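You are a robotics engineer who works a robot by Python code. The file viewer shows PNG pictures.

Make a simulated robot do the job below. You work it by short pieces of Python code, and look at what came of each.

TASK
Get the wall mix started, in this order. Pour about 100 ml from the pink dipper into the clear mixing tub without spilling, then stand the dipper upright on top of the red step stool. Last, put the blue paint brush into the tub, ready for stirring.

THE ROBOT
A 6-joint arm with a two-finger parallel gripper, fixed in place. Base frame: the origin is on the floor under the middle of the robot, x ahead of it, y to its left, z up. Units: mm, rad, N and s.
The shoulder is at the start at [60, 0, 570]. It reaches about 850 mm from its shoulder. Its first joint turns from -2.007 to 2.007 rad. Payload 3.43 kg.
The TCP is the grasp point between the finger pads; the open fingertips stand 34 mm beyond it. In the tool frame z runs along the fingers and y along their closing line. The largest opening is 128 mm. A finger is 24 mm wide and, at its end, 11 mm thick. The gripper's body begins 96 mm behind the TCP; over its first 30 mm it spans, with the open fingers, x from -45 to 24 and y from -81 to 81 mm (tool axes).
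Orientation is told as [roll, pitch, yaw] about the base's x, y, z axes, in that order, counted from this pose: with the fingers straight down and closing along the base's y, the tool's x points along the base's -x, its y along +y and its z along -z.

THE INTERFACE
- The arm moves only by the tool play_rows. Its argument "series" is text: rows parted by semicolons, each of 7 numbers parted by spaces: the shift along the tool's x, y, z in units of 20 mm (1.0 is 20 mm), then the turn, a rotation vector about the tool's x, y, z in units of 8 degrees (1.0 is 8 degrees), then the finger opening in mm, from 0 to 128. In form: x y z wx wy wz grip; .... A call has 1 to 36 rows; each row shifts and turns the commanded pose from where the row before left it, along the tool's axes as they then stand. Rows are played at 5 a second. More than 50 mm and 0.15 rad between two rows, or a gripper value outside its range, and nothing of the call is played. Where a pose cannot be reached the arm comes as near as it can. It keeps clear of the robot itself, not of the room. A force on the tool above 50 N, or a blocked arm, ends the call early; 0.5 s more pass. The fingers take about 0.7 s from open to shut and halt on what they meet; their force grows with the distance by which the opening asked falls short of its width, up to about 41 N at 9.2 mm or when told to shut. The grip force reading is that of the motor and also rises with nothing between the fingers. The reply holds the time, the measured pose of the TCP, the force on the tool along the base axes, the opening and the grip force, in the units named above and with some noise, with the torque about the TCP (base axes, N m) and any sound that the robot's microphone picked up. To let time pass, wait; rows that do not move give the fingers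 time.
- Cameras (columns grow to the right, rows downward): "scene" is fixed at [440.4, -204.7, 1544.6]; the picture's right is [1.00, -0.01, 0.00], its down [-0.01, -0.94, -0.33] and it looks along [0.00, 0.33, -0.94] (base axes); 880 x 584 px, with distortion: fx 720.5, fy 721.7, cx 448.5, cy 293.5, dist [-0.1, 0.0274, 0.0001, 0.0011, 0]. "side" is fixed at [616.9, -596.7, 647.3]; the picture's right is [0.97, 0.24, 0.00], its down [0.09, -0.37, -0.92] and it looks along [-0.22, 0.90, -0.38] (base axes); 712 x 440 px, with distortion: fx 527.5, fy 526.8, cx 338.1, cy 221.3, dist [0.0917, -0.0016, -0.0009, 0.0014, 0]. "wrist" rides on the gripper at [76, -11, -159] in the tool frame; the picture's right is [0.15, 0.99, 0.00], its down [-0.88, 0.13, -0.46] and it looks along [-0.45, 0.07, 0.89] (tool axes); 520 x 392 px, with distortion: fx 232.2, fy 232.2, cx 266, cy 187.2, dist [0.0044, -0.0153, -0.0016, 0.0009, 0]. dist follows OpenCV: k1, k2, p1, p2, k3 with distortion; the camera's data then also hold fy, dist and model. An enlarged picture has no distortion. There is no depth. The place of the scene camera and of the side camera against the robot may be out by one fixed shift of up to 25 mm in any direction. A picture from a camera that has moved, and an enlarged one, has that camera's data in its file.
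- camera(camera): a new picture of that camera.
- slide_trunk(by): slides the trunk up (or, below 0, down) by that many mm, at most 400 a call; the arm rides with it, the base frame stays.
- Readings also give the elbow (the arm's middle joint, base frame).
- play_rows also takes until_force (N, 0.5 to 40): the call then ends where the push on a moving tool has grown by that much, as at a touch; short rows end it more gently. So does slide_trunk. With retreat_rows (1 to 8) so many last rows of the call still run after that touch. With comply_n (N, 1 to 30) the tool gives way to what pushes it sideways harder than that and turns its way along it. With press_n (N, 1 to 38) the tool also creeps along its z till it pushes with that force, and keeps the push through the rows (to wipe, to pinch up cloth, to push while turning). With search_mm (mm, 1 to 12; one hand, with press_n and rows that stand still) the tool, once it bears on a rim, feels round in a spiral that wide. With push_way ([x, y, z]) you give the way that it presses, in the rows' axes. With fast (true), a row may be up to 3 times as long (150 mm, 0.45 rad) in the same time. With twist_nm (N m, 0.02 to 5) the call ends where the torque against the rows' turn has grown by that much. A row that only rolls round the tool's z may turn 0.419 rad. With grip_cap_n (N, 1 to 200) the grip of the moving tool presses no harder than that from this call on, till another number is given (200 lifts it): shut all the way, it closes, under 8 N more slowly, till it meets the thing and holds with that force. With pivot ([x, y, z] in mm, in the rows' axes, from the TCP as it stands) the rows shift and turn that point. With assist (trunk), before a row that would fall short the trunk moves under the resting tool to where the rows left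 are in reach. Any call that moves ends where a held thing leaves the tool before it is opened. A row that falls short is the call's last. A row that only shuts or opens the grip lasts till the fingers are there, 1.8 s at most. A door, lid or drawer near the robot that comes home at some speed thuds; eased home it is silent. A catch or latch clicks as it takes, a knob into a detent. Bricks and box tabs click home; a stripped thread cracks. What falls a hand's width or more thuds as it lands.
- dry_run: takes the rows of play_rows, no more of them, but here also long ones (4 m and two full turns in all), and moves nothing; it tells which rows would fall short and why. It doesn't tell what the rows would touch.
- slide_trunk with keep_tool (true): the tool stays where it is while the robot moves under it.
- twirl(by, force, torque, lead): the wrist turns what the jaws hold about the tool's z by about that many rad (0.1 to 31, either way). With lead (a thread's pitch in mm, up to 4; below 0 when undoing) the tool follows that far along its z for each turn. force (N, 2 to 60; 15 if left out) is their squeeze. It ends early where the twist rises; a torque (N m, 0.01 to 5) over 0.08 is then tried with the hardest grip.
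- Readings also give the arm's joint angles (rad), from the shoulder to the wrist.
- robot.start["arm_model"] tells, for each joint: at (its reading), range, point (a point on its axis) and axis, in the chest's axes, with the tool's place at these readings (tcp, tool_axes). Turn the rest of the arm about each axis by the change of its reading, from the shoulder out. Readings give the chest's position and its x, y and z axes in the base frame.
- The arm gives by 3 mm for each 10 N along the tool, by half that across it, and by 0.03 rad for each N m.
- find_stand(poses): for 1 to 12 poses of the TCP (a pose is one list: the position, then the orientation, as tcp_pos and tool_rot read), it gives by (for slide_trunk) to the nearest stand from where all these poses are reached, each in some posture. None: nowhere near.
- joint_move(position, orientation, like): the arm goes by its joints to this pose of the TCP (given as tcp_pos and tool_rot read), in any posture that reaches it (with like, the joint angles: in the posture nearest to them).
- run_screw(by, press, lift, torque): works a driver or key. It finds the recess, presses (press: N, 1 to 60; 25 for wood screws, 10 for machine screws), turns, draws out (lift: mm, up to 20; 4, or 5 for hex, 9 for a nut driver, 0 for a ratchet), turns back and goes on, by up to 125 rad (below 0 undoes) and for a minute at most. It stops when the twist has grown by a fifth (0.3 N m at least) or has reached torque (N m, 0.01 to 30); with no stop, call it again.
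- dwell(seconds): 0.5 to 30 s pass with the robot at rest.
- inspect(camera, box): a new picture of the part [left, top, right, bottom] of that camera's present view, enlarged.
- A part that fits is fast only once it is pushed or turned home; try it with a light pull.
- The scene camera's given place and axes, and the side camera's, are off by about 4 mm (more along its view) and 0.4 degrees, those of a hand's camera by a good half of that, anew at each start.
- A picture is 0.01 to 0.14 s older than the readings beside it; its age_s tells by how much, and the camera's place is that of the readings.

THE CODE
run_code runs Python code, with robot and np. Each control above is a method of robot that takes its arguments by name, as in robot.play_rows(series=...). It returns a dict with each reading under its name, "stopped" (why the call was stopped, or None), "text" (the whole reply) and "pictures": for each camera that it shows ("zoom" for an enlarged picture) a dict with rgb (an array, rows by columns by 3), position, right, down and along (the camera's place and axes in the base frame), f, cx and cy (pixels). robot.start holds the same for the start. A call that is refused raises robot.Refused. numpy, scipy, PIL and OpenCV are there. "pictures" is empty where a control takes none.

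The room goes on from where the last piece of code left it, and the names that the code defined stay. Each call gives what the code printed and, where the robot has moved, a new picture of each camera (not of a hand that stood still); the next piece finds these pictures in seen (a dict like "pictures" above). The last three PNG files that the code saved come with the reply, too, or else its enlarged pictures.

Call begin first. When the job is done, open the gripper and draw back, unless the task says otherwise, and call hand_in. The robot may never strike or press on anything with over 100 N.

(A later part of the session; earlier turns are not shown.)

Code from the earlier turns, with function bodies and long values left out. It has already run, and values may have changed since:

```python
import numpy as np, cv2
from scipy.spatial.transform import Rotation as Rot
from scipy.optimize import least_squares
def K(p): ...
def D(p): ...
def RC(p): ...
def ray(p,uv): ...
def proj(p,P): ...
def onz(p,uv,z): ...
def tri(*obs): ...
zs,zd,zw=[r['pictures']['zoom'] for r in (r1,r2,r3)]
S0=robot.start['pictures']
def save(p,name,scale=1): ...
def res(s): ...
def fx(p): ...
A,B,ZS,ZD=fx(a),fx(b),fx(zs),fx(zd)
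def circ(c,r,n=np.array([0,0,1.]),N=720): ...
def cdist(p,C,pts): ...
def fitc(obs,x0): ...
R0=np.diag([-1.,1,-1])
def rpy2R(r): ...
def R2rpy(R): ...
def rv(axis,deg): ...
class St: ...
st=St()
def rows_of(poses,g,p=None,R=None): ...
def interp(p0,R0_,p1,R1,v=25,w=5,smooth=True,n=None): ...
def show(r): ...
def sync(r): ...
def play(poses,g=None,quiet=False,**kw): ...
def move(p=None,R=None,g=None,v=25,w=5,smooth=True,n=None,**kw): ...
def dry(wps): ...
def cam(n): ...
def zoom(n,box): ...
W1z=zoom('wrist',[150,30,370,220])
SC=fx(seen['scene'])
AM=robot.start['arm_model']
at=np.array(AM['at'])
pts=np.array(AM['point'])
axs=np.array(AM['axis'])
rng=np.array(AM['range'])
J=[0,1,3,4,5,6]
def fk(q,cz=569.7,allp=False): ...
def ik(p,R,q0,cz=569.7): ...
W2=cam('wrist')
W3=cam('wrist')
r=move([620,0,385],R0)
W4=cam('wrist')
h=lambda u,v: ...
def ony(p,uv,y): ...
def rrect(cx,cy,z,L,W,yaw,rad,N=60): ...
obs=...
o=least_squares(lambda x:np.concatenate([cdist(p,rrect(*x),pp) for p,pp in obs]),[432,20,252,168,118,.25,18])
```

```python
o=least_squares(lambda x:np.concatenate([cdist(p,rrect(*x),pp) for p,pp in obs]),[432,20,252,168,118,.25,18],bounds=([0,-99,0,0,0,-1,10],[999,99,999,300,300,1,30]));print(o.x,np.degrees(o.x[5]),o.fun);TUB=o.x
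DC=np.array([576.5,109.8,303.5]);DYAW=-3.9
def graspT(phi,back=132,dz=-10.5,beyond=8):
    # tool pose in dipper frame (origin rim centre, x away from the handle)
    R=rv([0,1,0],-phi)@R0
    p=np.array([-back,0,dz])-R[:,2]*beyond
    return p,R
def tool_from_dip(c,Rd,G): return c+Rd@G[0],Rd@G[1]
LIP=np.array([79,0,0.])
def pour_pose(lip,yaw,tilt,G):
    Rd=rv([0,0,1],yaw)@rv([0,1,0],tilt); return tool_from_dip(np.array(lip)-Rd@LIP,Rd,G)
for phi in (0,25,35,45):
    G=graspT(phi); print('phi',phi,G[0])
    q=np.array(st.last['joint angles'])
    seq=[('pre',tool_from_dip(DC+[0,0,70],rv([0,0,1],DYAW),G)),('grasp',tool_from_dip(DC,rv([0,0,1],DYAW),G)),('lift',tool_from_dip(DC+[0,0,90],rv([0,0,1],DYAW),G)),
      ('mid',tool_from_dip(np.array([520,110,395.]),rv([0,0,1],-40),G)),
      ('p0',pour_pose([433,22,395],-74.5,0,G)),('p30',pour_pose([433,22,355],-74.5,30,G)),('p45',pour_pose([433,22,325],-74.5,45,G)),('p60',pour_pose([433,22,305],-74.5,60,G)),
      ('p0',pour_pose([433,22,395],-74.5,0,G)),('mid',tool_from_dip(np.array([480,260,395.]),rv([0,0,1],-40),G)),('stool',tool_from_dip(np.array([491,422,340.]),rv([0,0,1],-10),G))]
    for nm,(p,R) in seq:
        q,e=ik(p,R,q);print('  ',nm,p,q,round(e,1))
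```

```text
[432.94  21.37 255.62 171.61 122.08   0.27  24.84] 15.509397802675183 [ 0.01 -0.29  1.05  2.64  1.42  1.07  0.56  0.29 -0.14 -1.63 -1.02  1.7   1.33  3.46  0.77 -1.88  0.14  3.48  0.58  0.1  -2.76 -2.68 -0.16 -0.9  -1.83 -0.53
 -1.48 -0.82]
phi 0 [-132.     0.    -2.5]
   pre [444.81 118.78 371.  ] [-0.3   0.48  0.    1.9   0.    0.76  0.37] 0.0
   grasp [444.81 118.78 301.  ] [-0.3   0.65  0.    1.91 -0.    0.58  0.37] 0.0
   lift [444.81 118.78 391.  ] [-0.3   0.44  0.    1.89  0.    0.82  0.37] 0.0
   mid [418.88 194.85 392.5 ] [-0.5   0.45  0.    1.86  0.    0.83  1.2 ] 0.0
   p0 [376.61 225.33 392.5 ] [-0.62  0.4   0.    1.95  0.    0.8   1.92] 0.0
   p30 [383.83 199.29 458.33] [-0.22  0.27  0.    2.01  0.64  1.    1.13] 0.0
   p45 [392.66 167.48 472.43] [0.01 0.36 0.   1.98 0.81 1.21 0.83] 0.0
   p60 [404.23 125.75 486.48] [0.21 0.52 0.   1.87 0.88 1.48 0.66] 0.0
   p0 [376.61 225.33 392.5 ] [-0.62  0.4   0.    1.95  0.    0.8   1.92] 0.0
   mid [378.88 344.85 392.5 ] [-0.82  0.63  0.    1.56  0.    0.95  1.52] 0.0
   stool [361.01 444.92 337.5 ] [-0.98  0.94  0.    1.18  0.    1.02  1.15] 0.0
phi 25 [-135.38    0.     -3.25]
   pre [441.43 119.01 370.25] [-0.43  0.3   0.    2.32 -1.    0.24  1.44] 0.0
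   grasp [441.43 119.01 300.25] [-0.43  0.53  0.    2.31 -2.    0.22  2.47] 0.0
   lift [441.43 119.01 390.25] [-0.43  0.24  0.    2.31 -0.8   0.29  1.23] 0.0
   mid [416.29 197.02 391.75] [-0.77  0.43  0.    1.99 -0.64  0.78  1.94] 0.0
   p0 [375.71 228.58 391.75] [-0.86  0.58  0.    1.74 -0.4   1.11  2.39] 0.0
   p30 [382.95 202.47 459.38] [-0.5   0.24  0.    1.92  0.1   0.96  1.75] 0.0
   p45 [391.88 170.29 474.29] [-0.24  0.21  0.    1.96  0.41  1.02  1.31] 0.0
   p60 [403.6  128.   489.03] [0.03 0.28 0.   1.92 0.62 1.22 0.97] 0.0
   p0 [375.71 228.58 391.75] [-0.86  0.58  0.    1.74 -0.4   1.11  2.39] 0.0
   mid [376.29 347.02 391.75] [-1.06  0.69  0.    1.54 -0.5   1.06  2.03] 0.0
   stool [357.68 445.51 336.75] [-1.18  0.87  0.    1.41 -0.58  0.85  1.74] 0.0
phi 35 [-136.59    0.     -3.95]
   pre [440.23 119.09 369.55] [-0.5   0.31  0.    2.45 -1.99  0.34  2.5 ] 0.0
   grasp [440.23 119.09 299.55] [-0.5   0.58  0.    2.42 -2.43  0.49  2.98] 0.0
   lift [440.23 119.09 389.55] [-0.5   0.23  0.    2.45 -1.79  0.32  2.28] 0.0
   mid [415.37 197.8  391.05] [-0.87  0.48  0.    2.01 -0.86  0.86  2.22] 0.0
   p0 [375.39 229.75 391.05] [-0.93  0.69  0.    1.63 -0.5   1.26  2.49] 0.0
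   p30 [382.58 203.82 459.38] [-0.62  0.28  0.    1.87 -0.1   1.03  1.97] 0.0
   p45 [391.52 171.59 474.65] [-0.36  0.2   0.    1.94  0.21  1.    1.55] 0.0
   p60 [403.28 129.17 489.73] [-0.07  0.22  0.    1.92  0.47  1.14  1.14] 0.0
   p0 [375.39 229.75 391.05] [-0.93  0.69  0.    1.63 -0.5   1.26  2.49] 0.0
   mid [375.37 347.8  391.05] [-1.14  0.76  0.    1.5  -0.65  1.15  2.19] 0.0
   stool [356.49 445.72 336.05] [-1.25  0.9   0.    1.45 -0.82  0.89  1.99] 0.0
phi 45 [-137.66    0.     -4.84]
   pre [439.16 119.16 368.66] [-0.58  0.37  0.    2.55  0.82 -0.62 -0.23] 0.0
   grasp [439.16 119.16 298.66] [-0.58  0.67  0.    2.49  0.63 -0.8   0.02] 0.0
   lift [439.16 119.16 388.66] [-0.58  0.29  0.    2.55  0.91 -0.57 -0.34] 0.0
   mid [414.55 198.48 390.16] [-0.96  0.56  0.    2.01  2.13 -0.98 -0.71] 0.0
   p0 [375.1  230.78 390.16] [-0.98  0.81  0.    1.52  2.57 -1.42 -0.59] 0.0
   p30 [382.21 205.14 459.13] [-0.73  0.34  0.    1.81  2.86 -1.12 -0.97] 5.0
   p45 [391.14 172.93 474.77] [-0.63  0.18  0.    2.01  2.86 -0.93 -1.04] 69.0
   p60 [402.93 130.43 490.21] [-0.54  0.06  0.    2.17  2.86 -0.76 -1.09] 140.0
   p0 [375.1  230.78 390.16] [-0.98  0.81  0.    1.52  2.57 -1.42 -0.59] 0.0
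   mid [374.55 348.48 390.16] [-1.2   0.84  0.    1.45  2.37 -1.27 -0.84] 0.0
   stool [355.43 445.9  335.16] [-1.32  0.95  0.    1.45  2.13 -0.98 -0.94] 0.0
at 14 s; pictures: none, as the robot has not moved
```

```python
def go(p=None,R=None,**kw):
    sync(st.last); r=move(p,R,**kw); return r
def meanF(s=5):
    r=robot.dwell(seconds=s); st.last=r
    return np.array(r['mean force']),r
G=(np.array([-114.5,0,-4.5]),R0)
Rd0=rv([0,0,1],DYAW)
pg,Rg=tool_from_dip(DC,Rd0,G);print(pg)
go(pg+[0,0,75],Rg,g=64)
go(pg+[0,0,50],Rg,g=64)
for i in range(4):
    f,r=meanF(5);print(f,r['ft_torque'],r['tcp_pos'])
W5=cam('wrist');save(W5,'w5.png',2)
z1=zoom('side',[270,130,500,300])
```

```text
[462.27 117.59 299.  ]
t 16.4 pos [460.3, 115.1, 374.4] rot [-0.005, 0.002, -0.07] F [-0.5, 0.7, 0.6] T [0.03, 0.0, -0.01] w 63.9 gf 0.1 q [-0.283, 0.508, 0.0, 1.834, -0.003, 0.801, 0.354] stop None
   err [-1.97 -2.49  0.4 ] [-0.28  0.13 -0.11]
t 17.3 pos [462.9, 119.8, 347.7] rot [0.007, -0.004, -0.07] F [-0.1, 0.3, -0.2] T [-0.01, 0.0, 0.0] w 63.9 gf 0.0 q [-0.286, 0.571, 0.0, 1.841, 0.007, 0.724, 0.351] stop None
   err [ 0.63  2.21 -1.3 ] [ 0.38 -0.26 -0.11]
[ 0.02 -0.08  0.09] [0.01, 0.0, -0.01] [463.1, 119.5, 348.2]
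[ 0.13  0.14 -0.07] [0.03, -0.01, 0.02] [463.2, 119.5, 348.2]
[-0.01  0.07 -0.02] [-0.01, -0.02, 0.03] [463.2, 119.5, 348.2]
[ 0.12 -0.09 -0.02] [0.02, 0.01, -0.01] [463.2, 119.5, 348.2]
at 37 s; pictures: scene, wrist, side, w5.png
```

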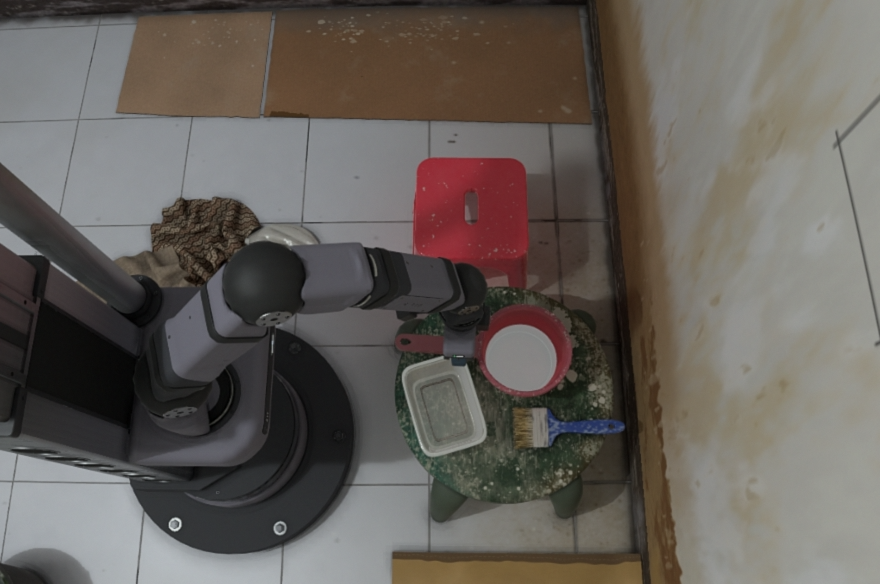

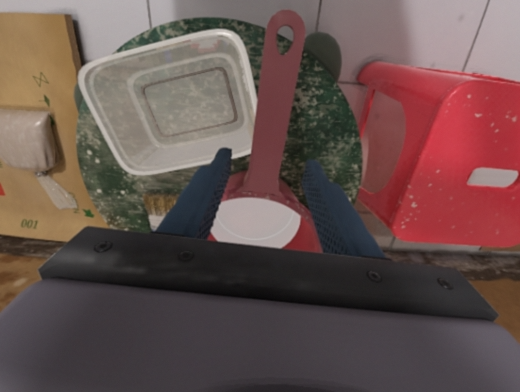

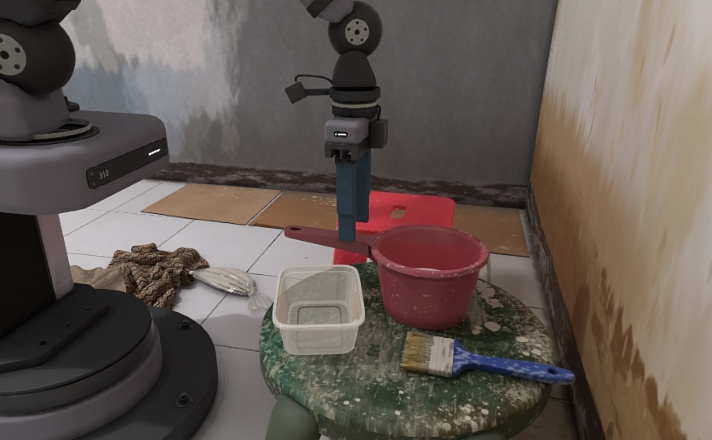

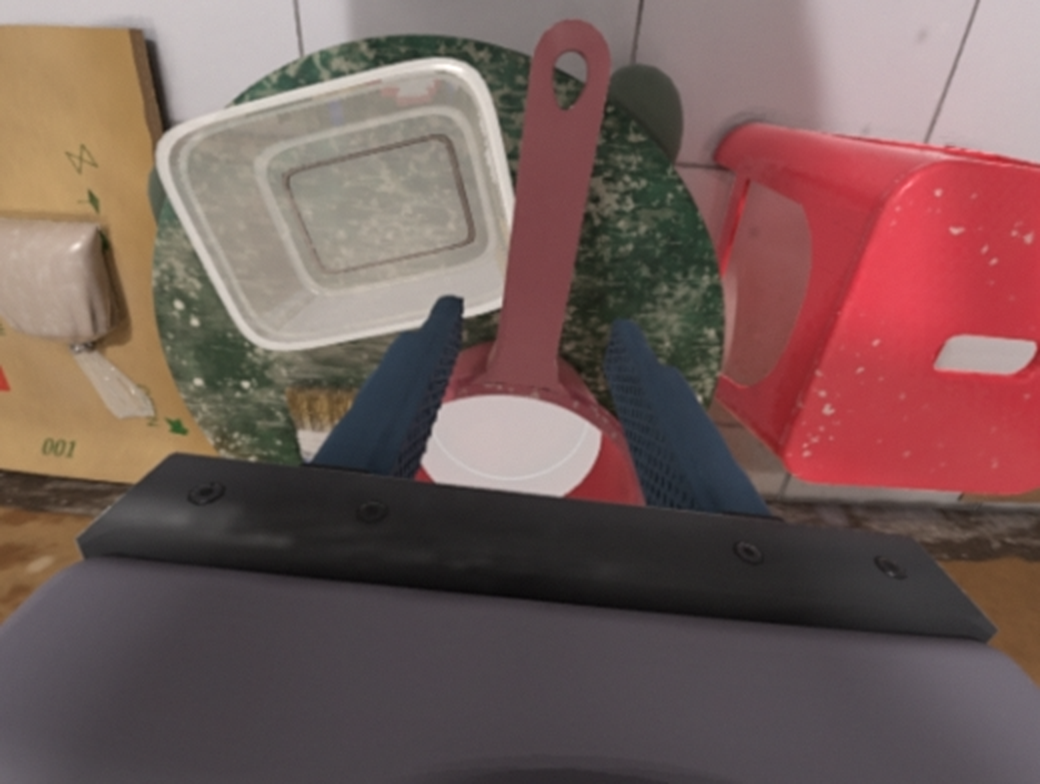

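```python
print(st.last['tool_rot'])
Ls=[onz(W5,h(*u),303.5) for u in [(530,90),(518,190),(503,310)]];Rs=[onz(W5,h(*u),303.5) for u in [(606,95),(588,195),(567,315)]]
for l,r_ in zip(Ls,Rs): print(l,r_,(l+r_)/2,np.linalg.norm(l-r_))
print(onz(W5,h(520,393),303.5),onz(W5,h(570,78),303.5))
sync(st.last)
def mv(p=None,R=None,g=None,v=25,w=5,n=None,hold=2,**kw):
    p=st.p if p is None else np.array(p,float);R=st.R if R is None else R
    return play(interp(st.p,st.R,p,R,v,w,True,n)+[(p,R)]*hold,g,**kw)
mv([462.5,118,318],Rg,v=10,until_force=6)
W6=cam('wrist');save(W6,'w6.png',2)
z1=zoom('side',[270,170,500,320]);save(z1,'z1.png')
```

```text
[0.006, -0.004, -0.069]
[370.24 111.71 303.5 ] [369.64 140.27 303.5 ] [369.94 125.99 303.5 ] 28.566932348647192
[405.36 109.47 303.5 ] [405.08 138.22 303.5 ] [405.22 123.84 303.5 ] 28.74625060962779
[457.17 105.87 303.5 ] [457.37 135.47 303.5 ] [457.27 120.67 303.5 ] 29.6021250598581
[500.38 116.51 303.5 ] [365.31 126.17 303.5 ]
t 39.2 pos [463.3, 118.2, 320.1] rot [0.0, -0.001, -0.063] F [0.2, 0.2, -0.8] T [-0.04, -0.01, 0.01] w 63.9 gf 0.0 q [-0.284, 0.642, 0.0, 1.836, 0.002, 0.665, 0.347] stop None
   err [0.8 0.2 2.1] [-0.   -0.06  0.29]
at 39 s; pictures: scene, wrist, side, w6.png, z1.png
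```

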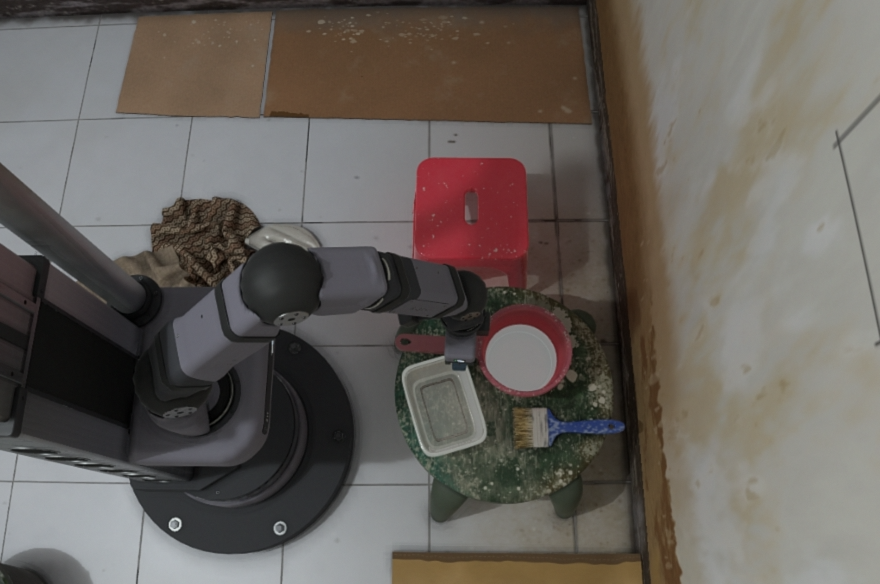

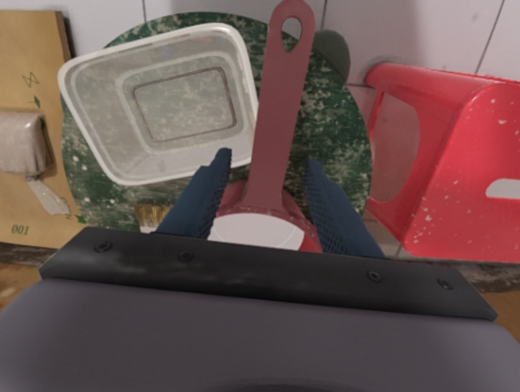

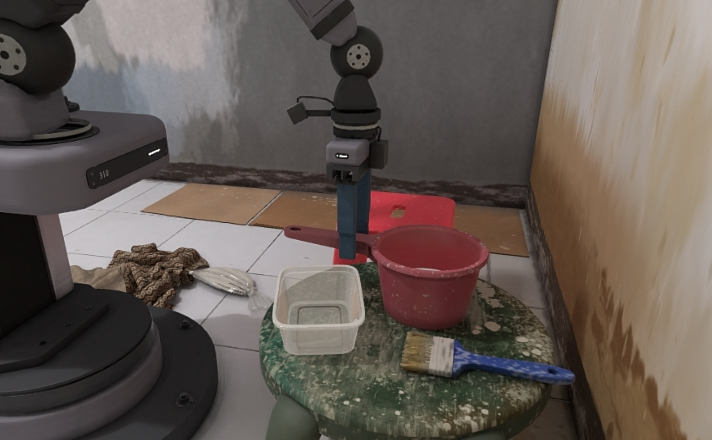

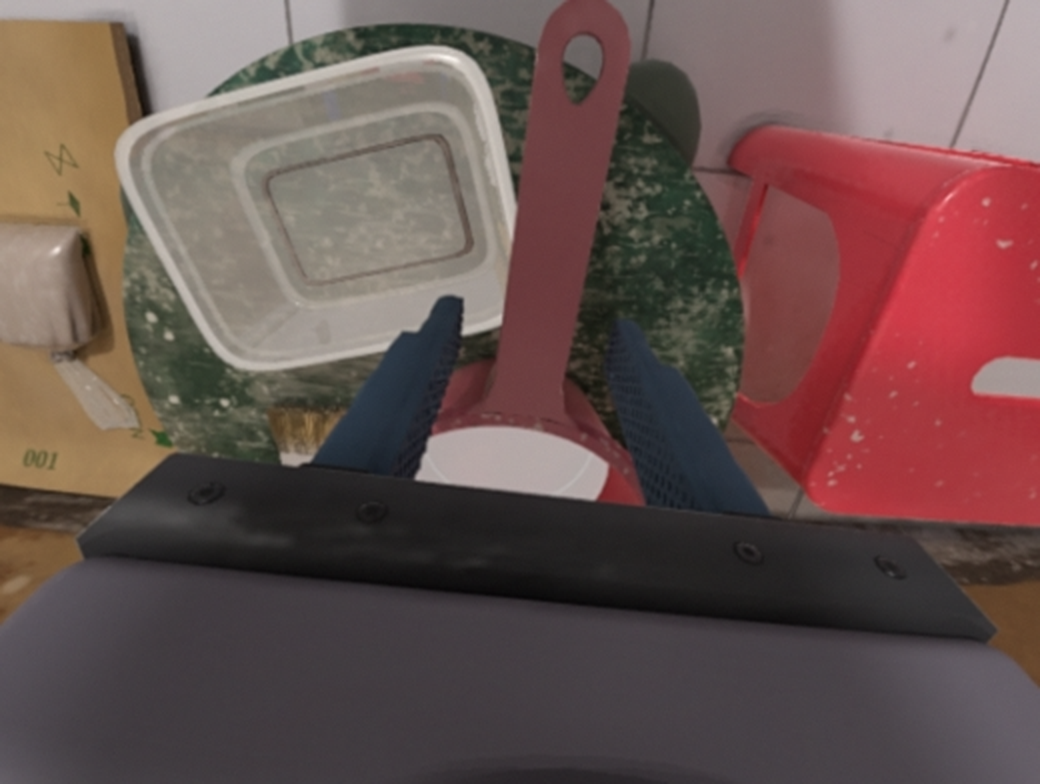

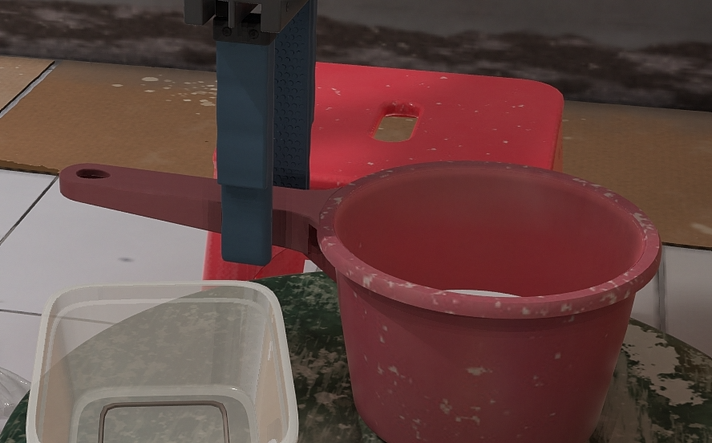

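```python
mv([463,119,297],Rg,v=8,until_force=6)
play([(st.p,st.R)]*5,g=[52,44,38,34,34])
play([(st.p,st.R)]*4,g=[30,27,27,27])
play([(st.p,st.R)]*6,g=[22,15,0,0,0,0])
f,r=meanF(2);print(f);show(r)
W7=cam('wrist');save(W7,'w7.png',2)
z1=zoom('side',[270,190,500,340]);save(z1,'z1.png')
```

```text
t 40.9 pos [461.9, 117.4, 298.2] rot [0.0, 0.001, -0.063] F [-0.4, -0.6, -0.2] T [-0.02, -0.02, -0.01] w 63.9 gf 0.0 q [-0.284, 0.695, 0.0, 1.834, 0.002, 0.613, 0.347] stop None
   err [-1.1 -1.6  1.2] [0.   0.06 0.29]
t 42.7 pos [461.9, 117.4, 298.3] rot [0.0, -0.001, -0.063] F [0.5, -0.6, 0.7] T [0.01, 0.0, 0.02] w 33.8 gf 0.0 q [-0.284, 0.695, 0.0, 1.834, 0.002, 0.613, 0.347] stop None
   err [-1.1 -1.6  1.3] [-0.   -0.06  0.29]
t 43.7 pos [461.9, 117.4, 298.3] rot [0.0, 0.001, -0.067] F [0.2, -0.3, -0.7] T [-0.01, -0.02, -0.13] w 29.2 gf 8.1 q [-0.284, 0.695, 0.0, 1.834, 0.002, 0.613, 0.351] stop None
   err [-1.1 -1.6  1.3] [0.   0.06 0.06]
t 45.3 pos [461.8, 117.2, 298.3] rot [0.002, 0.0, -0.067] F [-0.8, 1.1, 1.1] T [0.0, 0.17, 0.07] w 28.6 gf 41.0 q [-0.286, 0.695, 0.0, 1.836, -0.002, 0.613, 0.354] stop None
   err [-1.2 -1.8  1.3] [ 0.11 -0.01  0.06]
[-0.2  -0.12  0.42]
t 47.3 pos [461.8, 117.2, 298.4] rot [0.0, 0.002, -0.067] F [-1.2, 0.3, 0.3] T [-0.07, -0.22, -0.07] w 28.6 gf 41.0 q [-0.286, 0.695, 0.0, 1.834, 0.0, 0.614, 0.354] stop None
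at 47 s; pictures: scene, wrist, side, w7.png, z1.png
```

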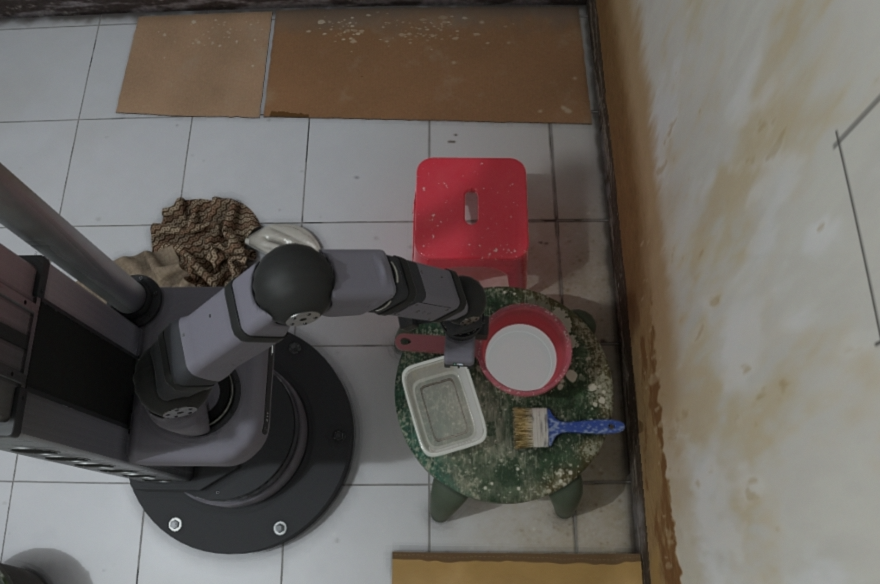

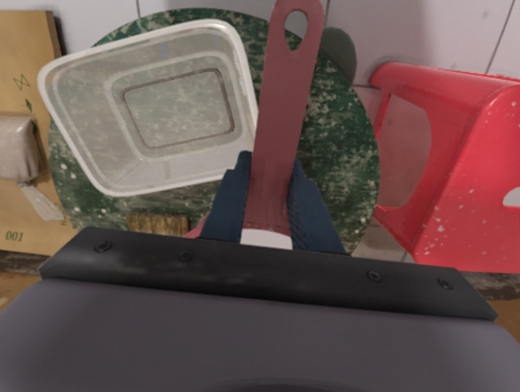

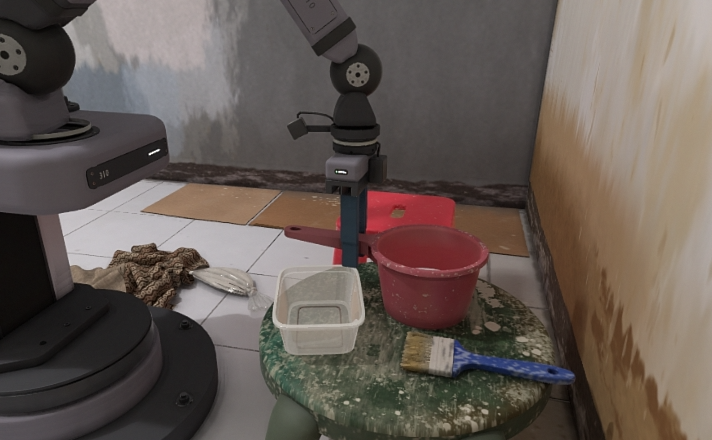

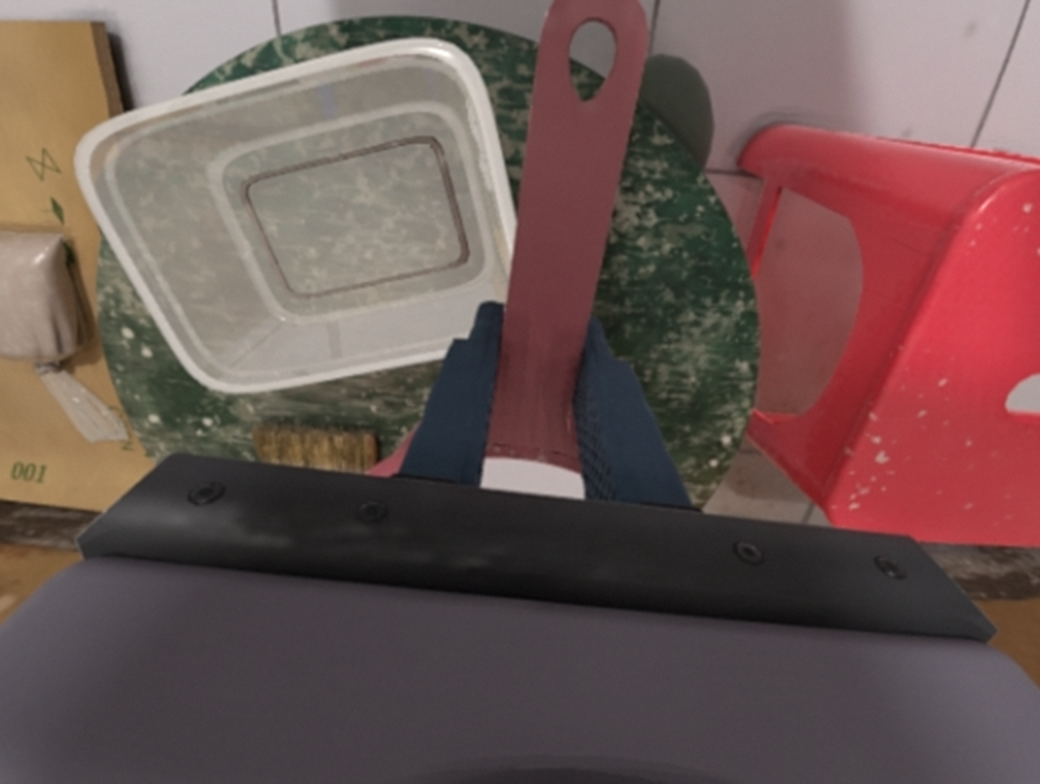

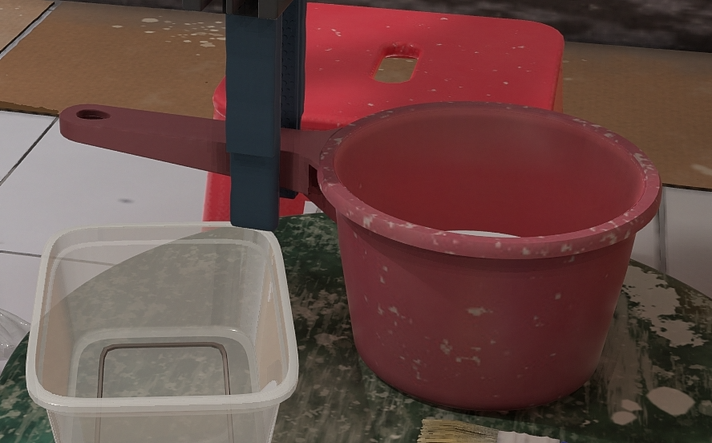

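```python
PG=np.array(r['tcp_pos']);RG=rpy2R(r['tool_rot']);PGc=st.p.copy()
mv(st.p+[0,0,15],n=8)
Wa=cam('wrist')
f,r=meanF(3);print(f);show(r)
W8=cam('wrist');save(W8,'w8.png',2)
z2=zoom('side',[270,190,500,340]);save(z2,'z2.png')
```

```text
t 49.4 pos [461.7, 117.9, 313.0] rot [0.0, 0.006, -0.071] F [0.0, -0.2, -5.5] T [0.03, 0.54, -0.03] w 28.6 gf 41.0 q [-0.283, 0.66, 0.0, 1.834, 0.005, 0.654, 0.347] stop None
   err [-1.3 -1.1  1. ] [ 0.02  0.34 -0.17]
[ 0.06 -0.11 -4.71]
t 52.4 pos [461.7, 117.8, 312.9] rot [0.0, 0.006, -0.071] F [-0.4, -0.1, -5.9] T [0.04, 0.54, 0.01] w 28.6 gf 40.9 q [-0.283, 0.66, 0.0, 1.834, 0.005, 0.654, 0.347] stop None
at 52 s; pictures: scene, wrist, side, w8.png, z2.png
```

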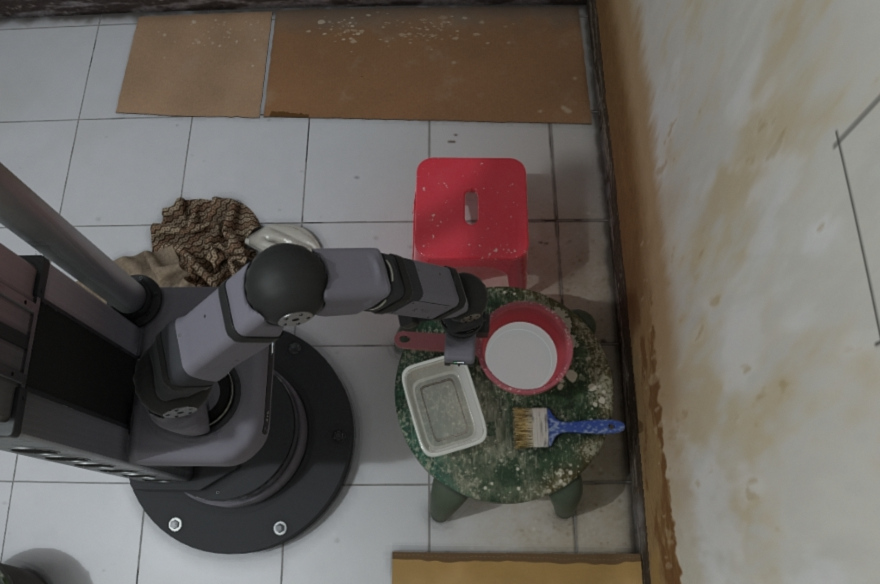

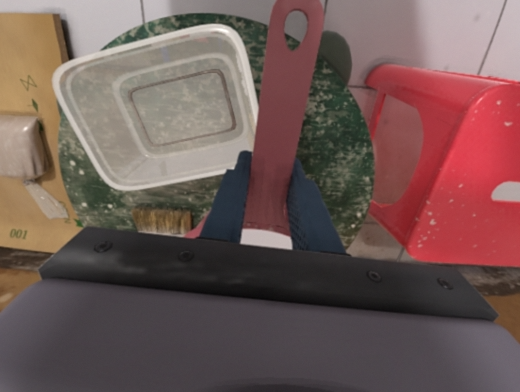

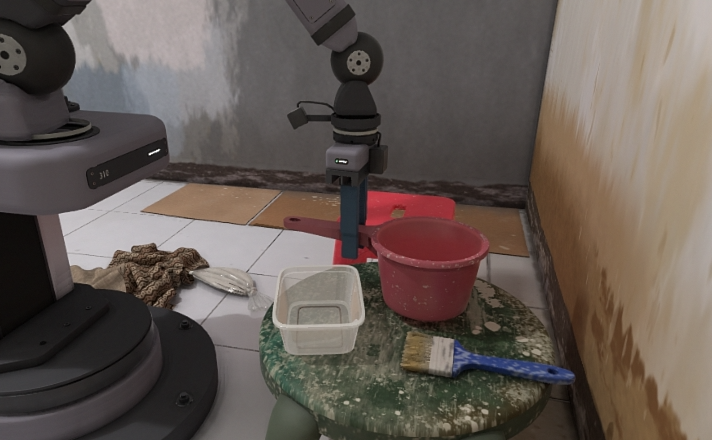

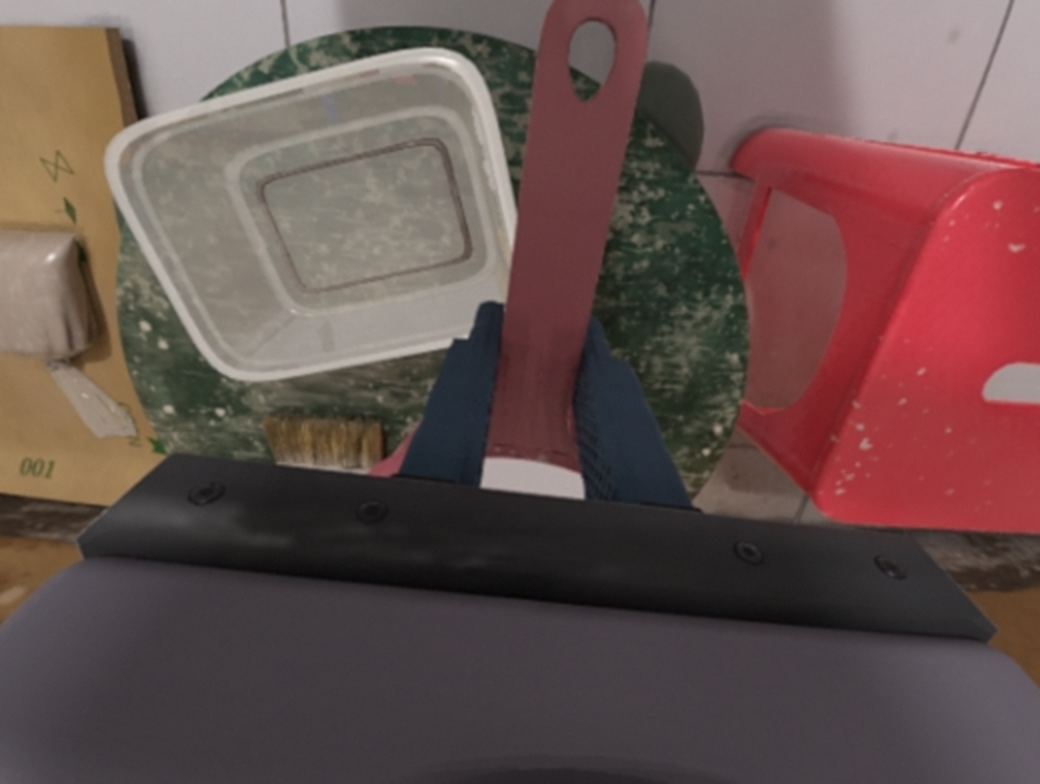

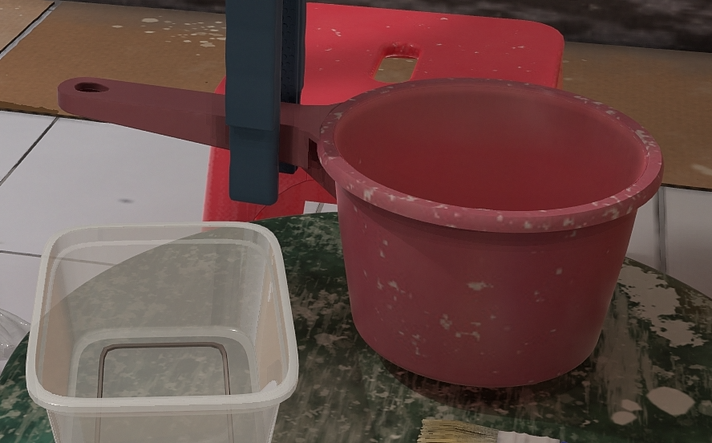

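```python
Fs=[]
for i in range(3):
    f,r=meanF(20);Fs.append(f);print(f,r['ft_torque'])
F0=np.mean(Fs,axis=0);print(F0)
W9=cam('wrist');save(W9,'w9.png',2)
z3=zoom('side',[270,190,500,340]);save(z3,'z3.png')
LZ0=zoom('scene',[465,290,590,405]);save(LZ0,'lz0.png')
```

```text
[ 0.01 -0.02 -4.69] [0.04, 0.49, 0.0]
[-0.01 -0.03 -4.73] [0.03, 0.5, -0.01]
[ 0.01 -0.02 -4.73] [0.05, 0.52, 0.01]
[ 0.   -0.02 -4.72]
at 112 s; pictures: scene, wrist, side, w9.png, z3.png, lz0.png
```

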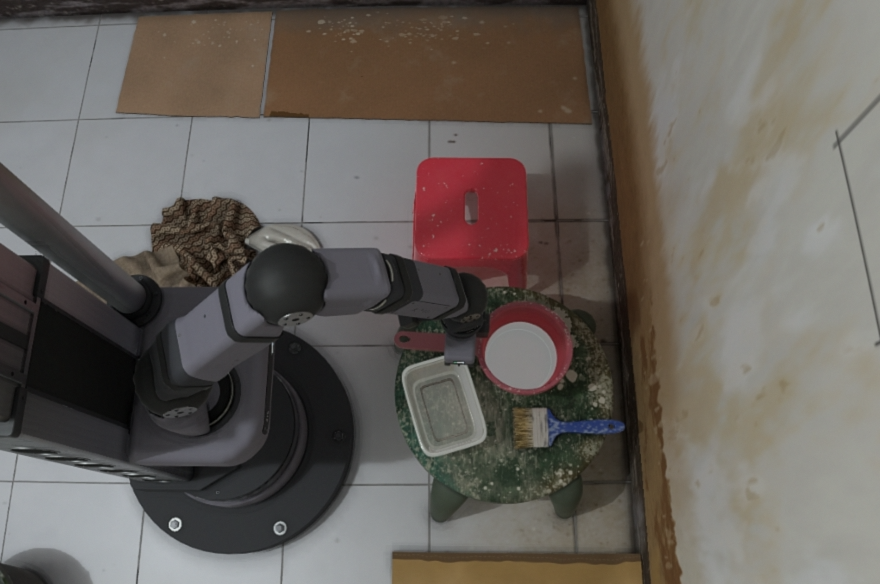

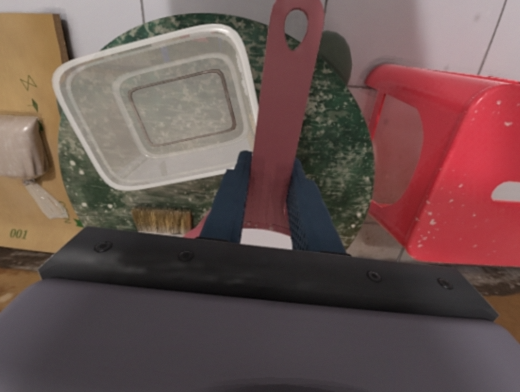

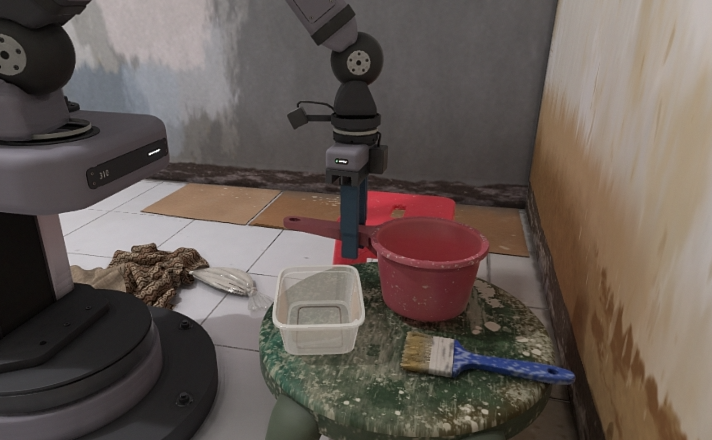

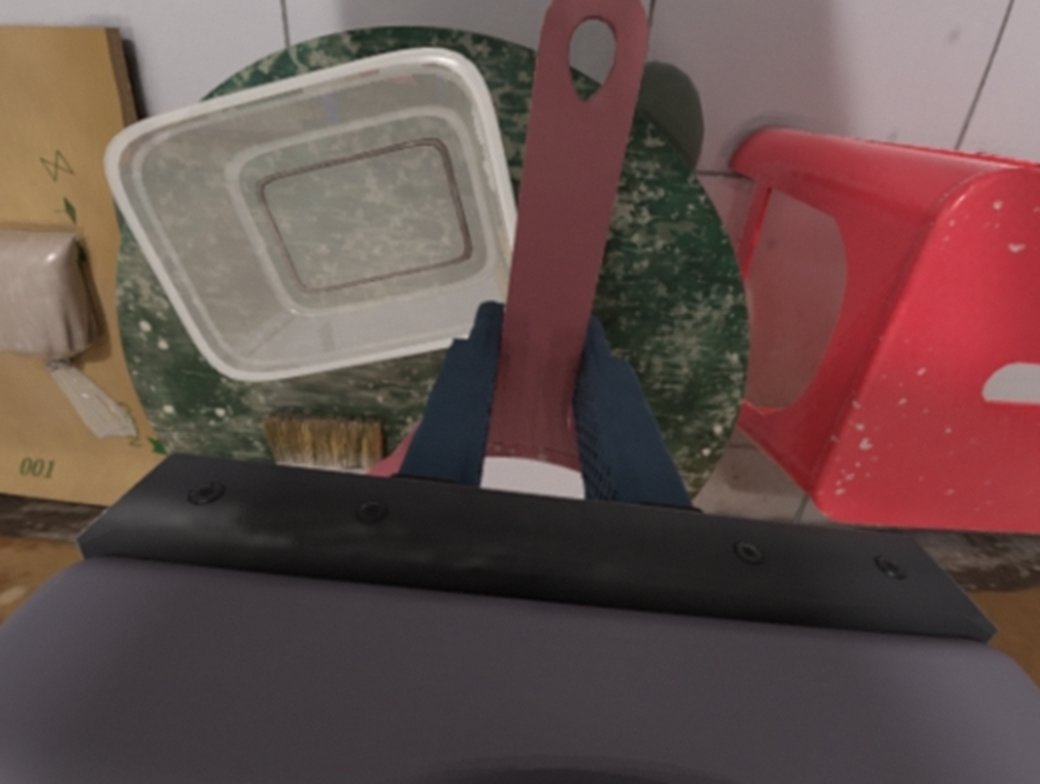

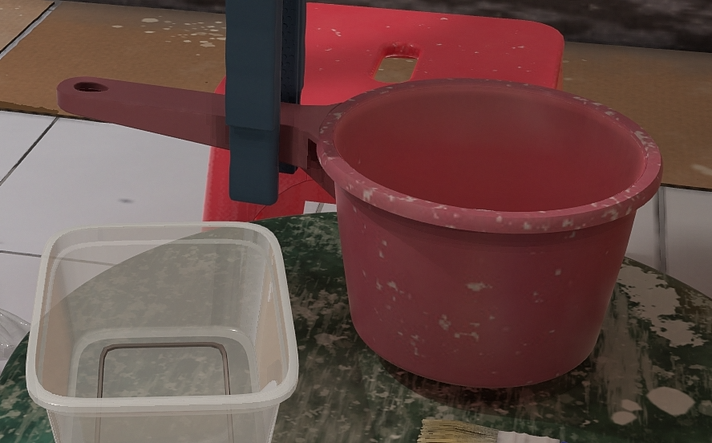

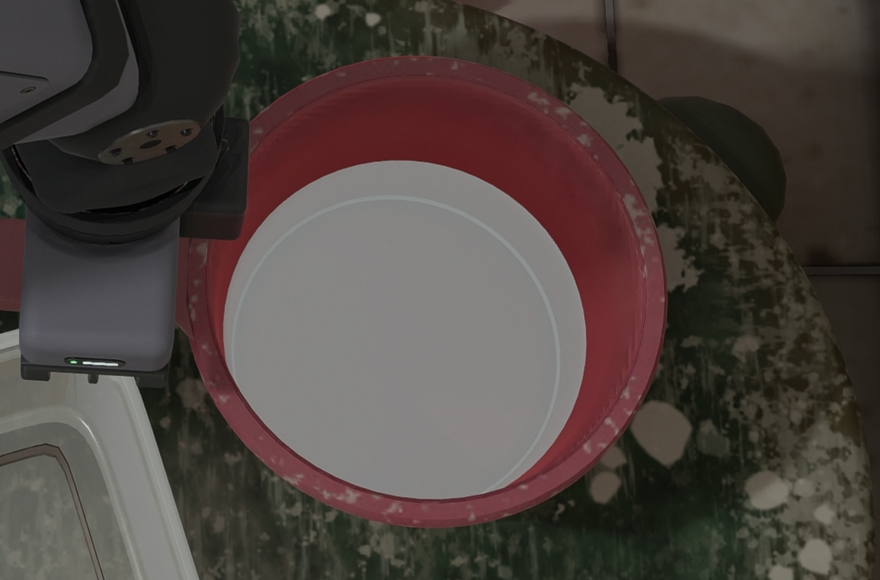

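```python
G=(Rd0.T@(PG-DC),Rd0.T@RG);print(G)
gx,gy,gz=np.meshgrid(np.arange(-78,78,1.5),np.arange(-78,78,1.5),np.arange(-101,0,1)+.5,indexing='ij')
ins=np.hypot(gx,gy)<76.5+gz*(16/101)
VP=np.c_[gx[ins],gy[ins],gz[ins]];dv=1.5*1.5/1000
def volcap(t):
    up=rv([0,1,0],t).T@[0,0,1.];return ((VP-[76.5,0,0])@up<0).sum()*dv
print('V0',(VP[:,2]<-71).sum()*dv)
print([(t,round(volcap(t))) for t in range(40,68,2)])
ext=np.vstack([circ([0,0,z],79+z*(17/104),N=90) for z in np.linspace(-104,0,27)]+[circ([0,0,z],84,N=90) for z in (0,-7)])
RIM=rrect(*TUB)[::2]
from scipy.spatial import cKDTree
kd=cKDTree(RIM)
U=np.array([np.sin(TUB[5]),-np.cos(TUB[5]),0]);PY=np.degrees(TUB[5])-90;print(U,PY)
TC=np.array([TUB[0],TUB[1],0])
def clear(lip,tilt):
    Rd=rv([0,0,1],PY)@rv([0,1,0],tilt);P=(ext-LIP)@Rd.T+lip
    return kd.query(P)[0].min(),P[:,2].min()
for t in (0,10,20,30,40,45,50,55,60):
    for z in range(400,260,-1):
        c_,m_=clear(TC-15*U+[0,0,z],t)
        if c_<12:break
    print(t,z,m_)
```

```text
(array([-114.94,   -0.42,   -5.1 ]), array([[-1., -0., -0.],
       [-0.,  1., -0.],
       [ 0., -0., -1.]]))
V0 372.73049999999995
[(40, 522), (42, 473), (44, 427), (46, 384), (48, 343), (50, 306), (52, 272), (54, 240), (56, 210), (58, 182), (60, 156), (62, 133), (64, 111), (66, 91)]
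[ 0.27 -0.96  0.  ] -74.49060219732482
0 371 267.0
10 361 261.5320127070682
20 353 261.0863098748019
30 348 266.43335800641836
40 332 263.25876728029743
45 321 259.4817100367704
50 311 257.17284412562253
55 303 257.2736353724041
60 295 257.7224318643354
at 112 s; pictures: none, as the robot has not moved
```

```python
def dip_now(r=None):
    r=r or st.last;R=rpy2R(r['tool_rot']);Rd=R@G[1].T;c=np.array(r['tcp_pos'])-Rd@G[0];return c,Rd
def dip_info(r=None):
    c,Rd=dip_now(r);print('   centre',c,'lip',c+Rd@LIP,'yaw,tilt,roll',np.degrees(Rot.from_matrix(Rd).as_euler('ZYX')))
def sm(n): return (1-np.cos(np.pi*np.arange(1,n+1)/n))/2
# bring the book-keeping in line with the measured pose
sync(st.last)
c0,_=dip_now()
p,R=tool_from_dip(np.array([c0[0],c0[1],388]),Rd0,G)
mv(p,R,n=14)
LXY=TC-15*U
c1=LXY-79*U+[0,0,388];c0=np.array([c0[0],c0[1],388])
poses=[tool_from_dip(c0+(c1-c0)*s,rv([0,0,1],DYAW+(PY-DYAW)*s),G) for s in sm(32)]
play(poses+[poses[-1]]*2);dip_info()
def lipz(t): return np.interp(t,[0,20,30,40,45,50,55,60],[388,364,353,336,324,314,306,300])
st.tilt=0
def tilt_to(t,n,hold=2,**kw):
    ts=st.tilt+(t-st.tilt)*sm(n);poses=[pour_pose(LXY+[0,0,lipz(x)],PY,x,G) for x in ts]
    r=play(poses+[poses[-1]]*hold,**kw);st.tilt=t;dip_info();return r
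tilt_to(30,26)
z1=zoom('side',[220,130,460,370]);z2=zoom('scene',[370,310,520,470])
```

```text
t 116.2 pos [460.3, 116.6, 381.9] rot [0.001, -0.002, -0.061] F [0.0, -0.3, -4.8] T [0.05, 0.52, -0.05] w 28.6 gf 40.6 q [-0.284, 0.497, 0.0, 1.824, 0.002, 0.817, 0.342] stop None
   err [-1.39 -0.74 -1.  ] [ 0.04 -0.23  0.34]
t 123.8 pos [376.0, 223.2, 382.4] rot [0.003, 0.005, -1.295] F [-0.3, 0.2, -5.3] T [0.49, 0.17, 0.01] w 28.6 gf 41.5 q [-0.613, 0.414, 0.0, 1.965, 0.003, 0.759, 1.906] stop None
   err [-0.66  0.62 -0.5 ] [ 0.21 -0.12  0.23]
   centre [407.57 112.67 387.16] lip [429.    36.63 386.92] yaw,tilt,roll [-74.26   0.17   0.17]
t 129.7 pos [382.6, 199.7, 445.6] rot [0.005, 0.525, -1.294] F [-0.1, 0.1, -4.8] T [0.29, 0.08, -0.03] w 28.6 gf 41.2 q [-0.216, 0.295, 0.0, 2.03, 0.66, 0.962, 1.084] stop None
   err [-0.33 -0.31  0.05] [ 0.03 -0.22  0.15]
   centre [410.77 101.54 392.61] lip [429.39  35.68 353.15] yaw,tilt,roll [-74.21  29.97   0.25]
at 130 s; pictures: scene, wrist, side, 059_zoom.png, 060_zoom.png
```

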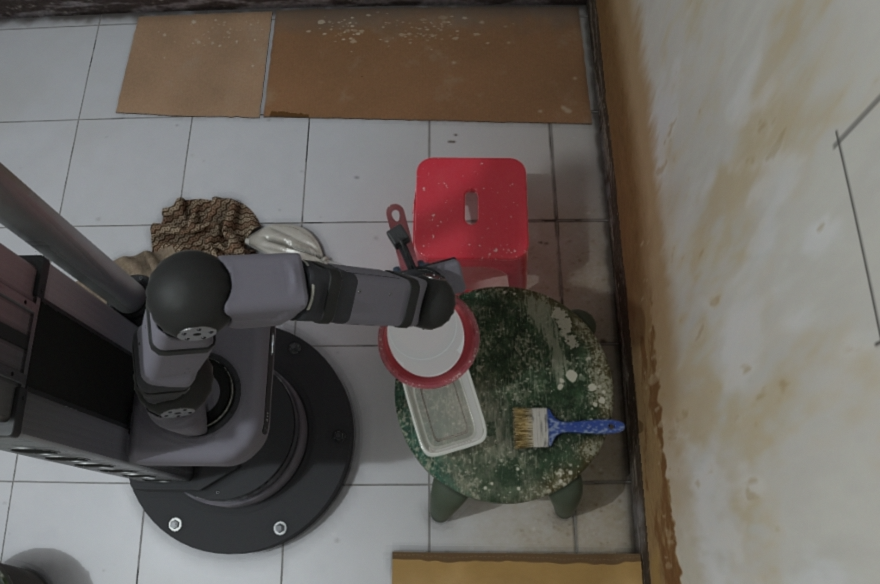

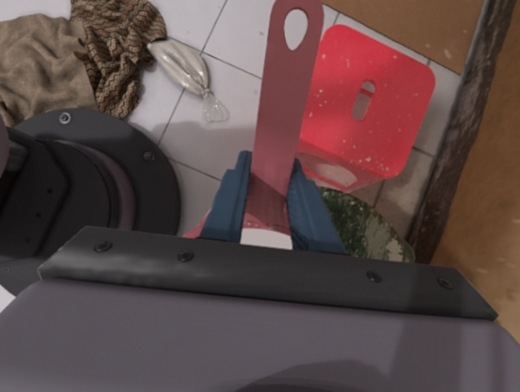

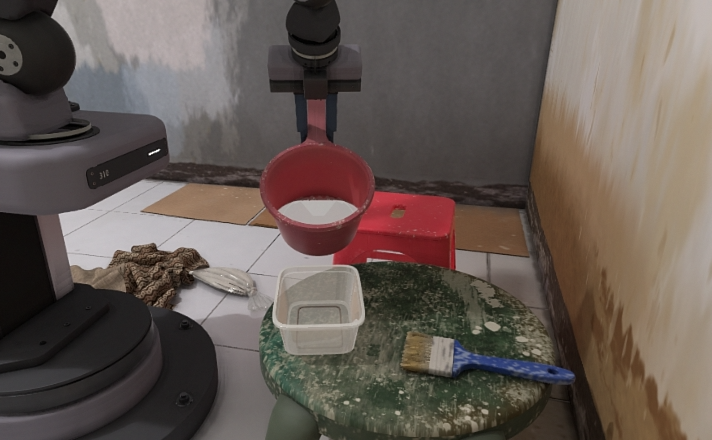

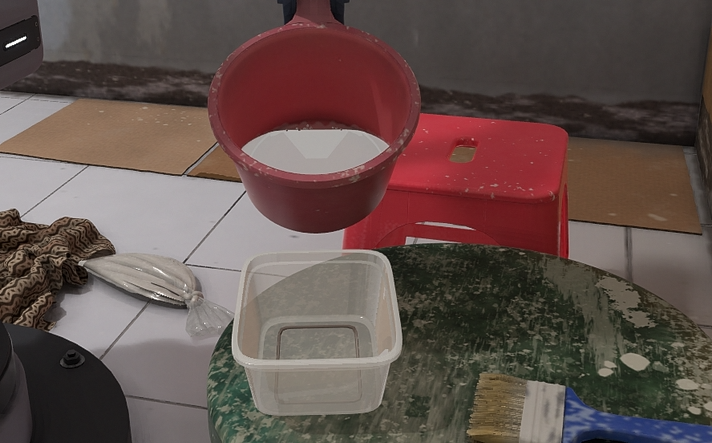

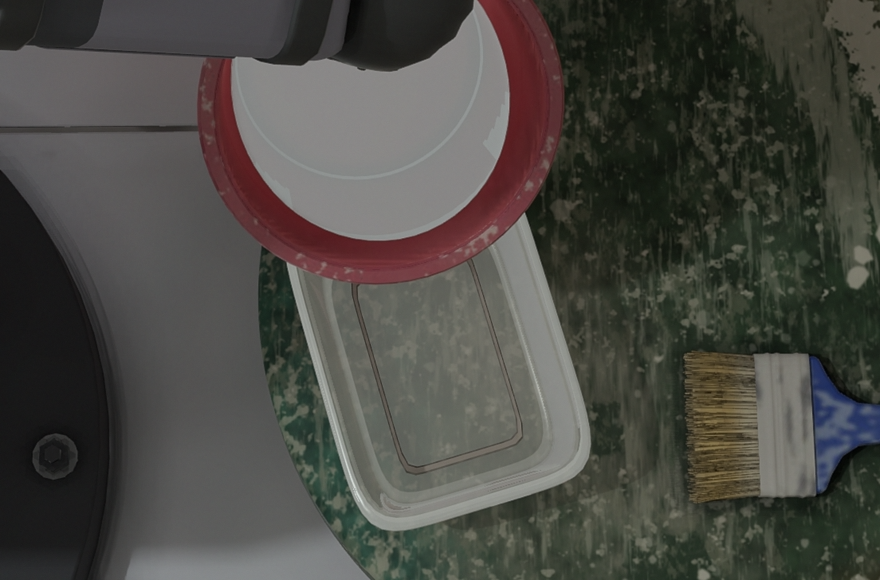

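```python
tilt_to(41,16)
f,r=meanF(20);print(f,r['ft_torque'])
def overlay(p,curves,name):
    im=p['rgb'].copy()
    for C,col in curves:
        for u in proj(p,C):
            cv2.circle(im,(int(round(u[0])),int(round(u[1]))),1,col,-1)
    save(im,name)
def look(tag=''):
    c,Rd=dip_now()
    z1=zoom('side',[230,170,420,370]);z2=zoom('scene',[370,310,520,470])
    cur=[(circ([0,0,0],77,N=40)@Rd.T+c,(0,255,0)),(RIM[::6],(255,255,0)),(np.array([[*(c+Rd@LIP)[:2],z] for z in range(200,320,10)]),(0,255,255))]
    overlay(z1,cur,'a.png');overlay(z2,cur,'b.png');return z1,z2
z1,z2=look()
```

```text
t 133.4 pos [388.9, 179.7, 456.6] rot [0.007, 0.71, -1.289] F [0.8, 0.1, -4.4] T [0.25, 0.08, 0.0] w 28.6 gf 40.9 q [-0.059, 0.349, 0.0, 2.009, 0.791, 1.114, 0.869] stop None
   err [ 0.41 -0.27 -0.39] [-0.35 -0.37  0.33]
   centre [414.35  92.71 385.73] lip [430.96  35.04 334.35] yaw,tilt,roll [-73.94  40.57   0.35]
[ 0.02  0.04 -4.76] [0.23, 0.09, -0.02]
at 153 s; pictures: scene, wrist, side, a.png, b.png
```

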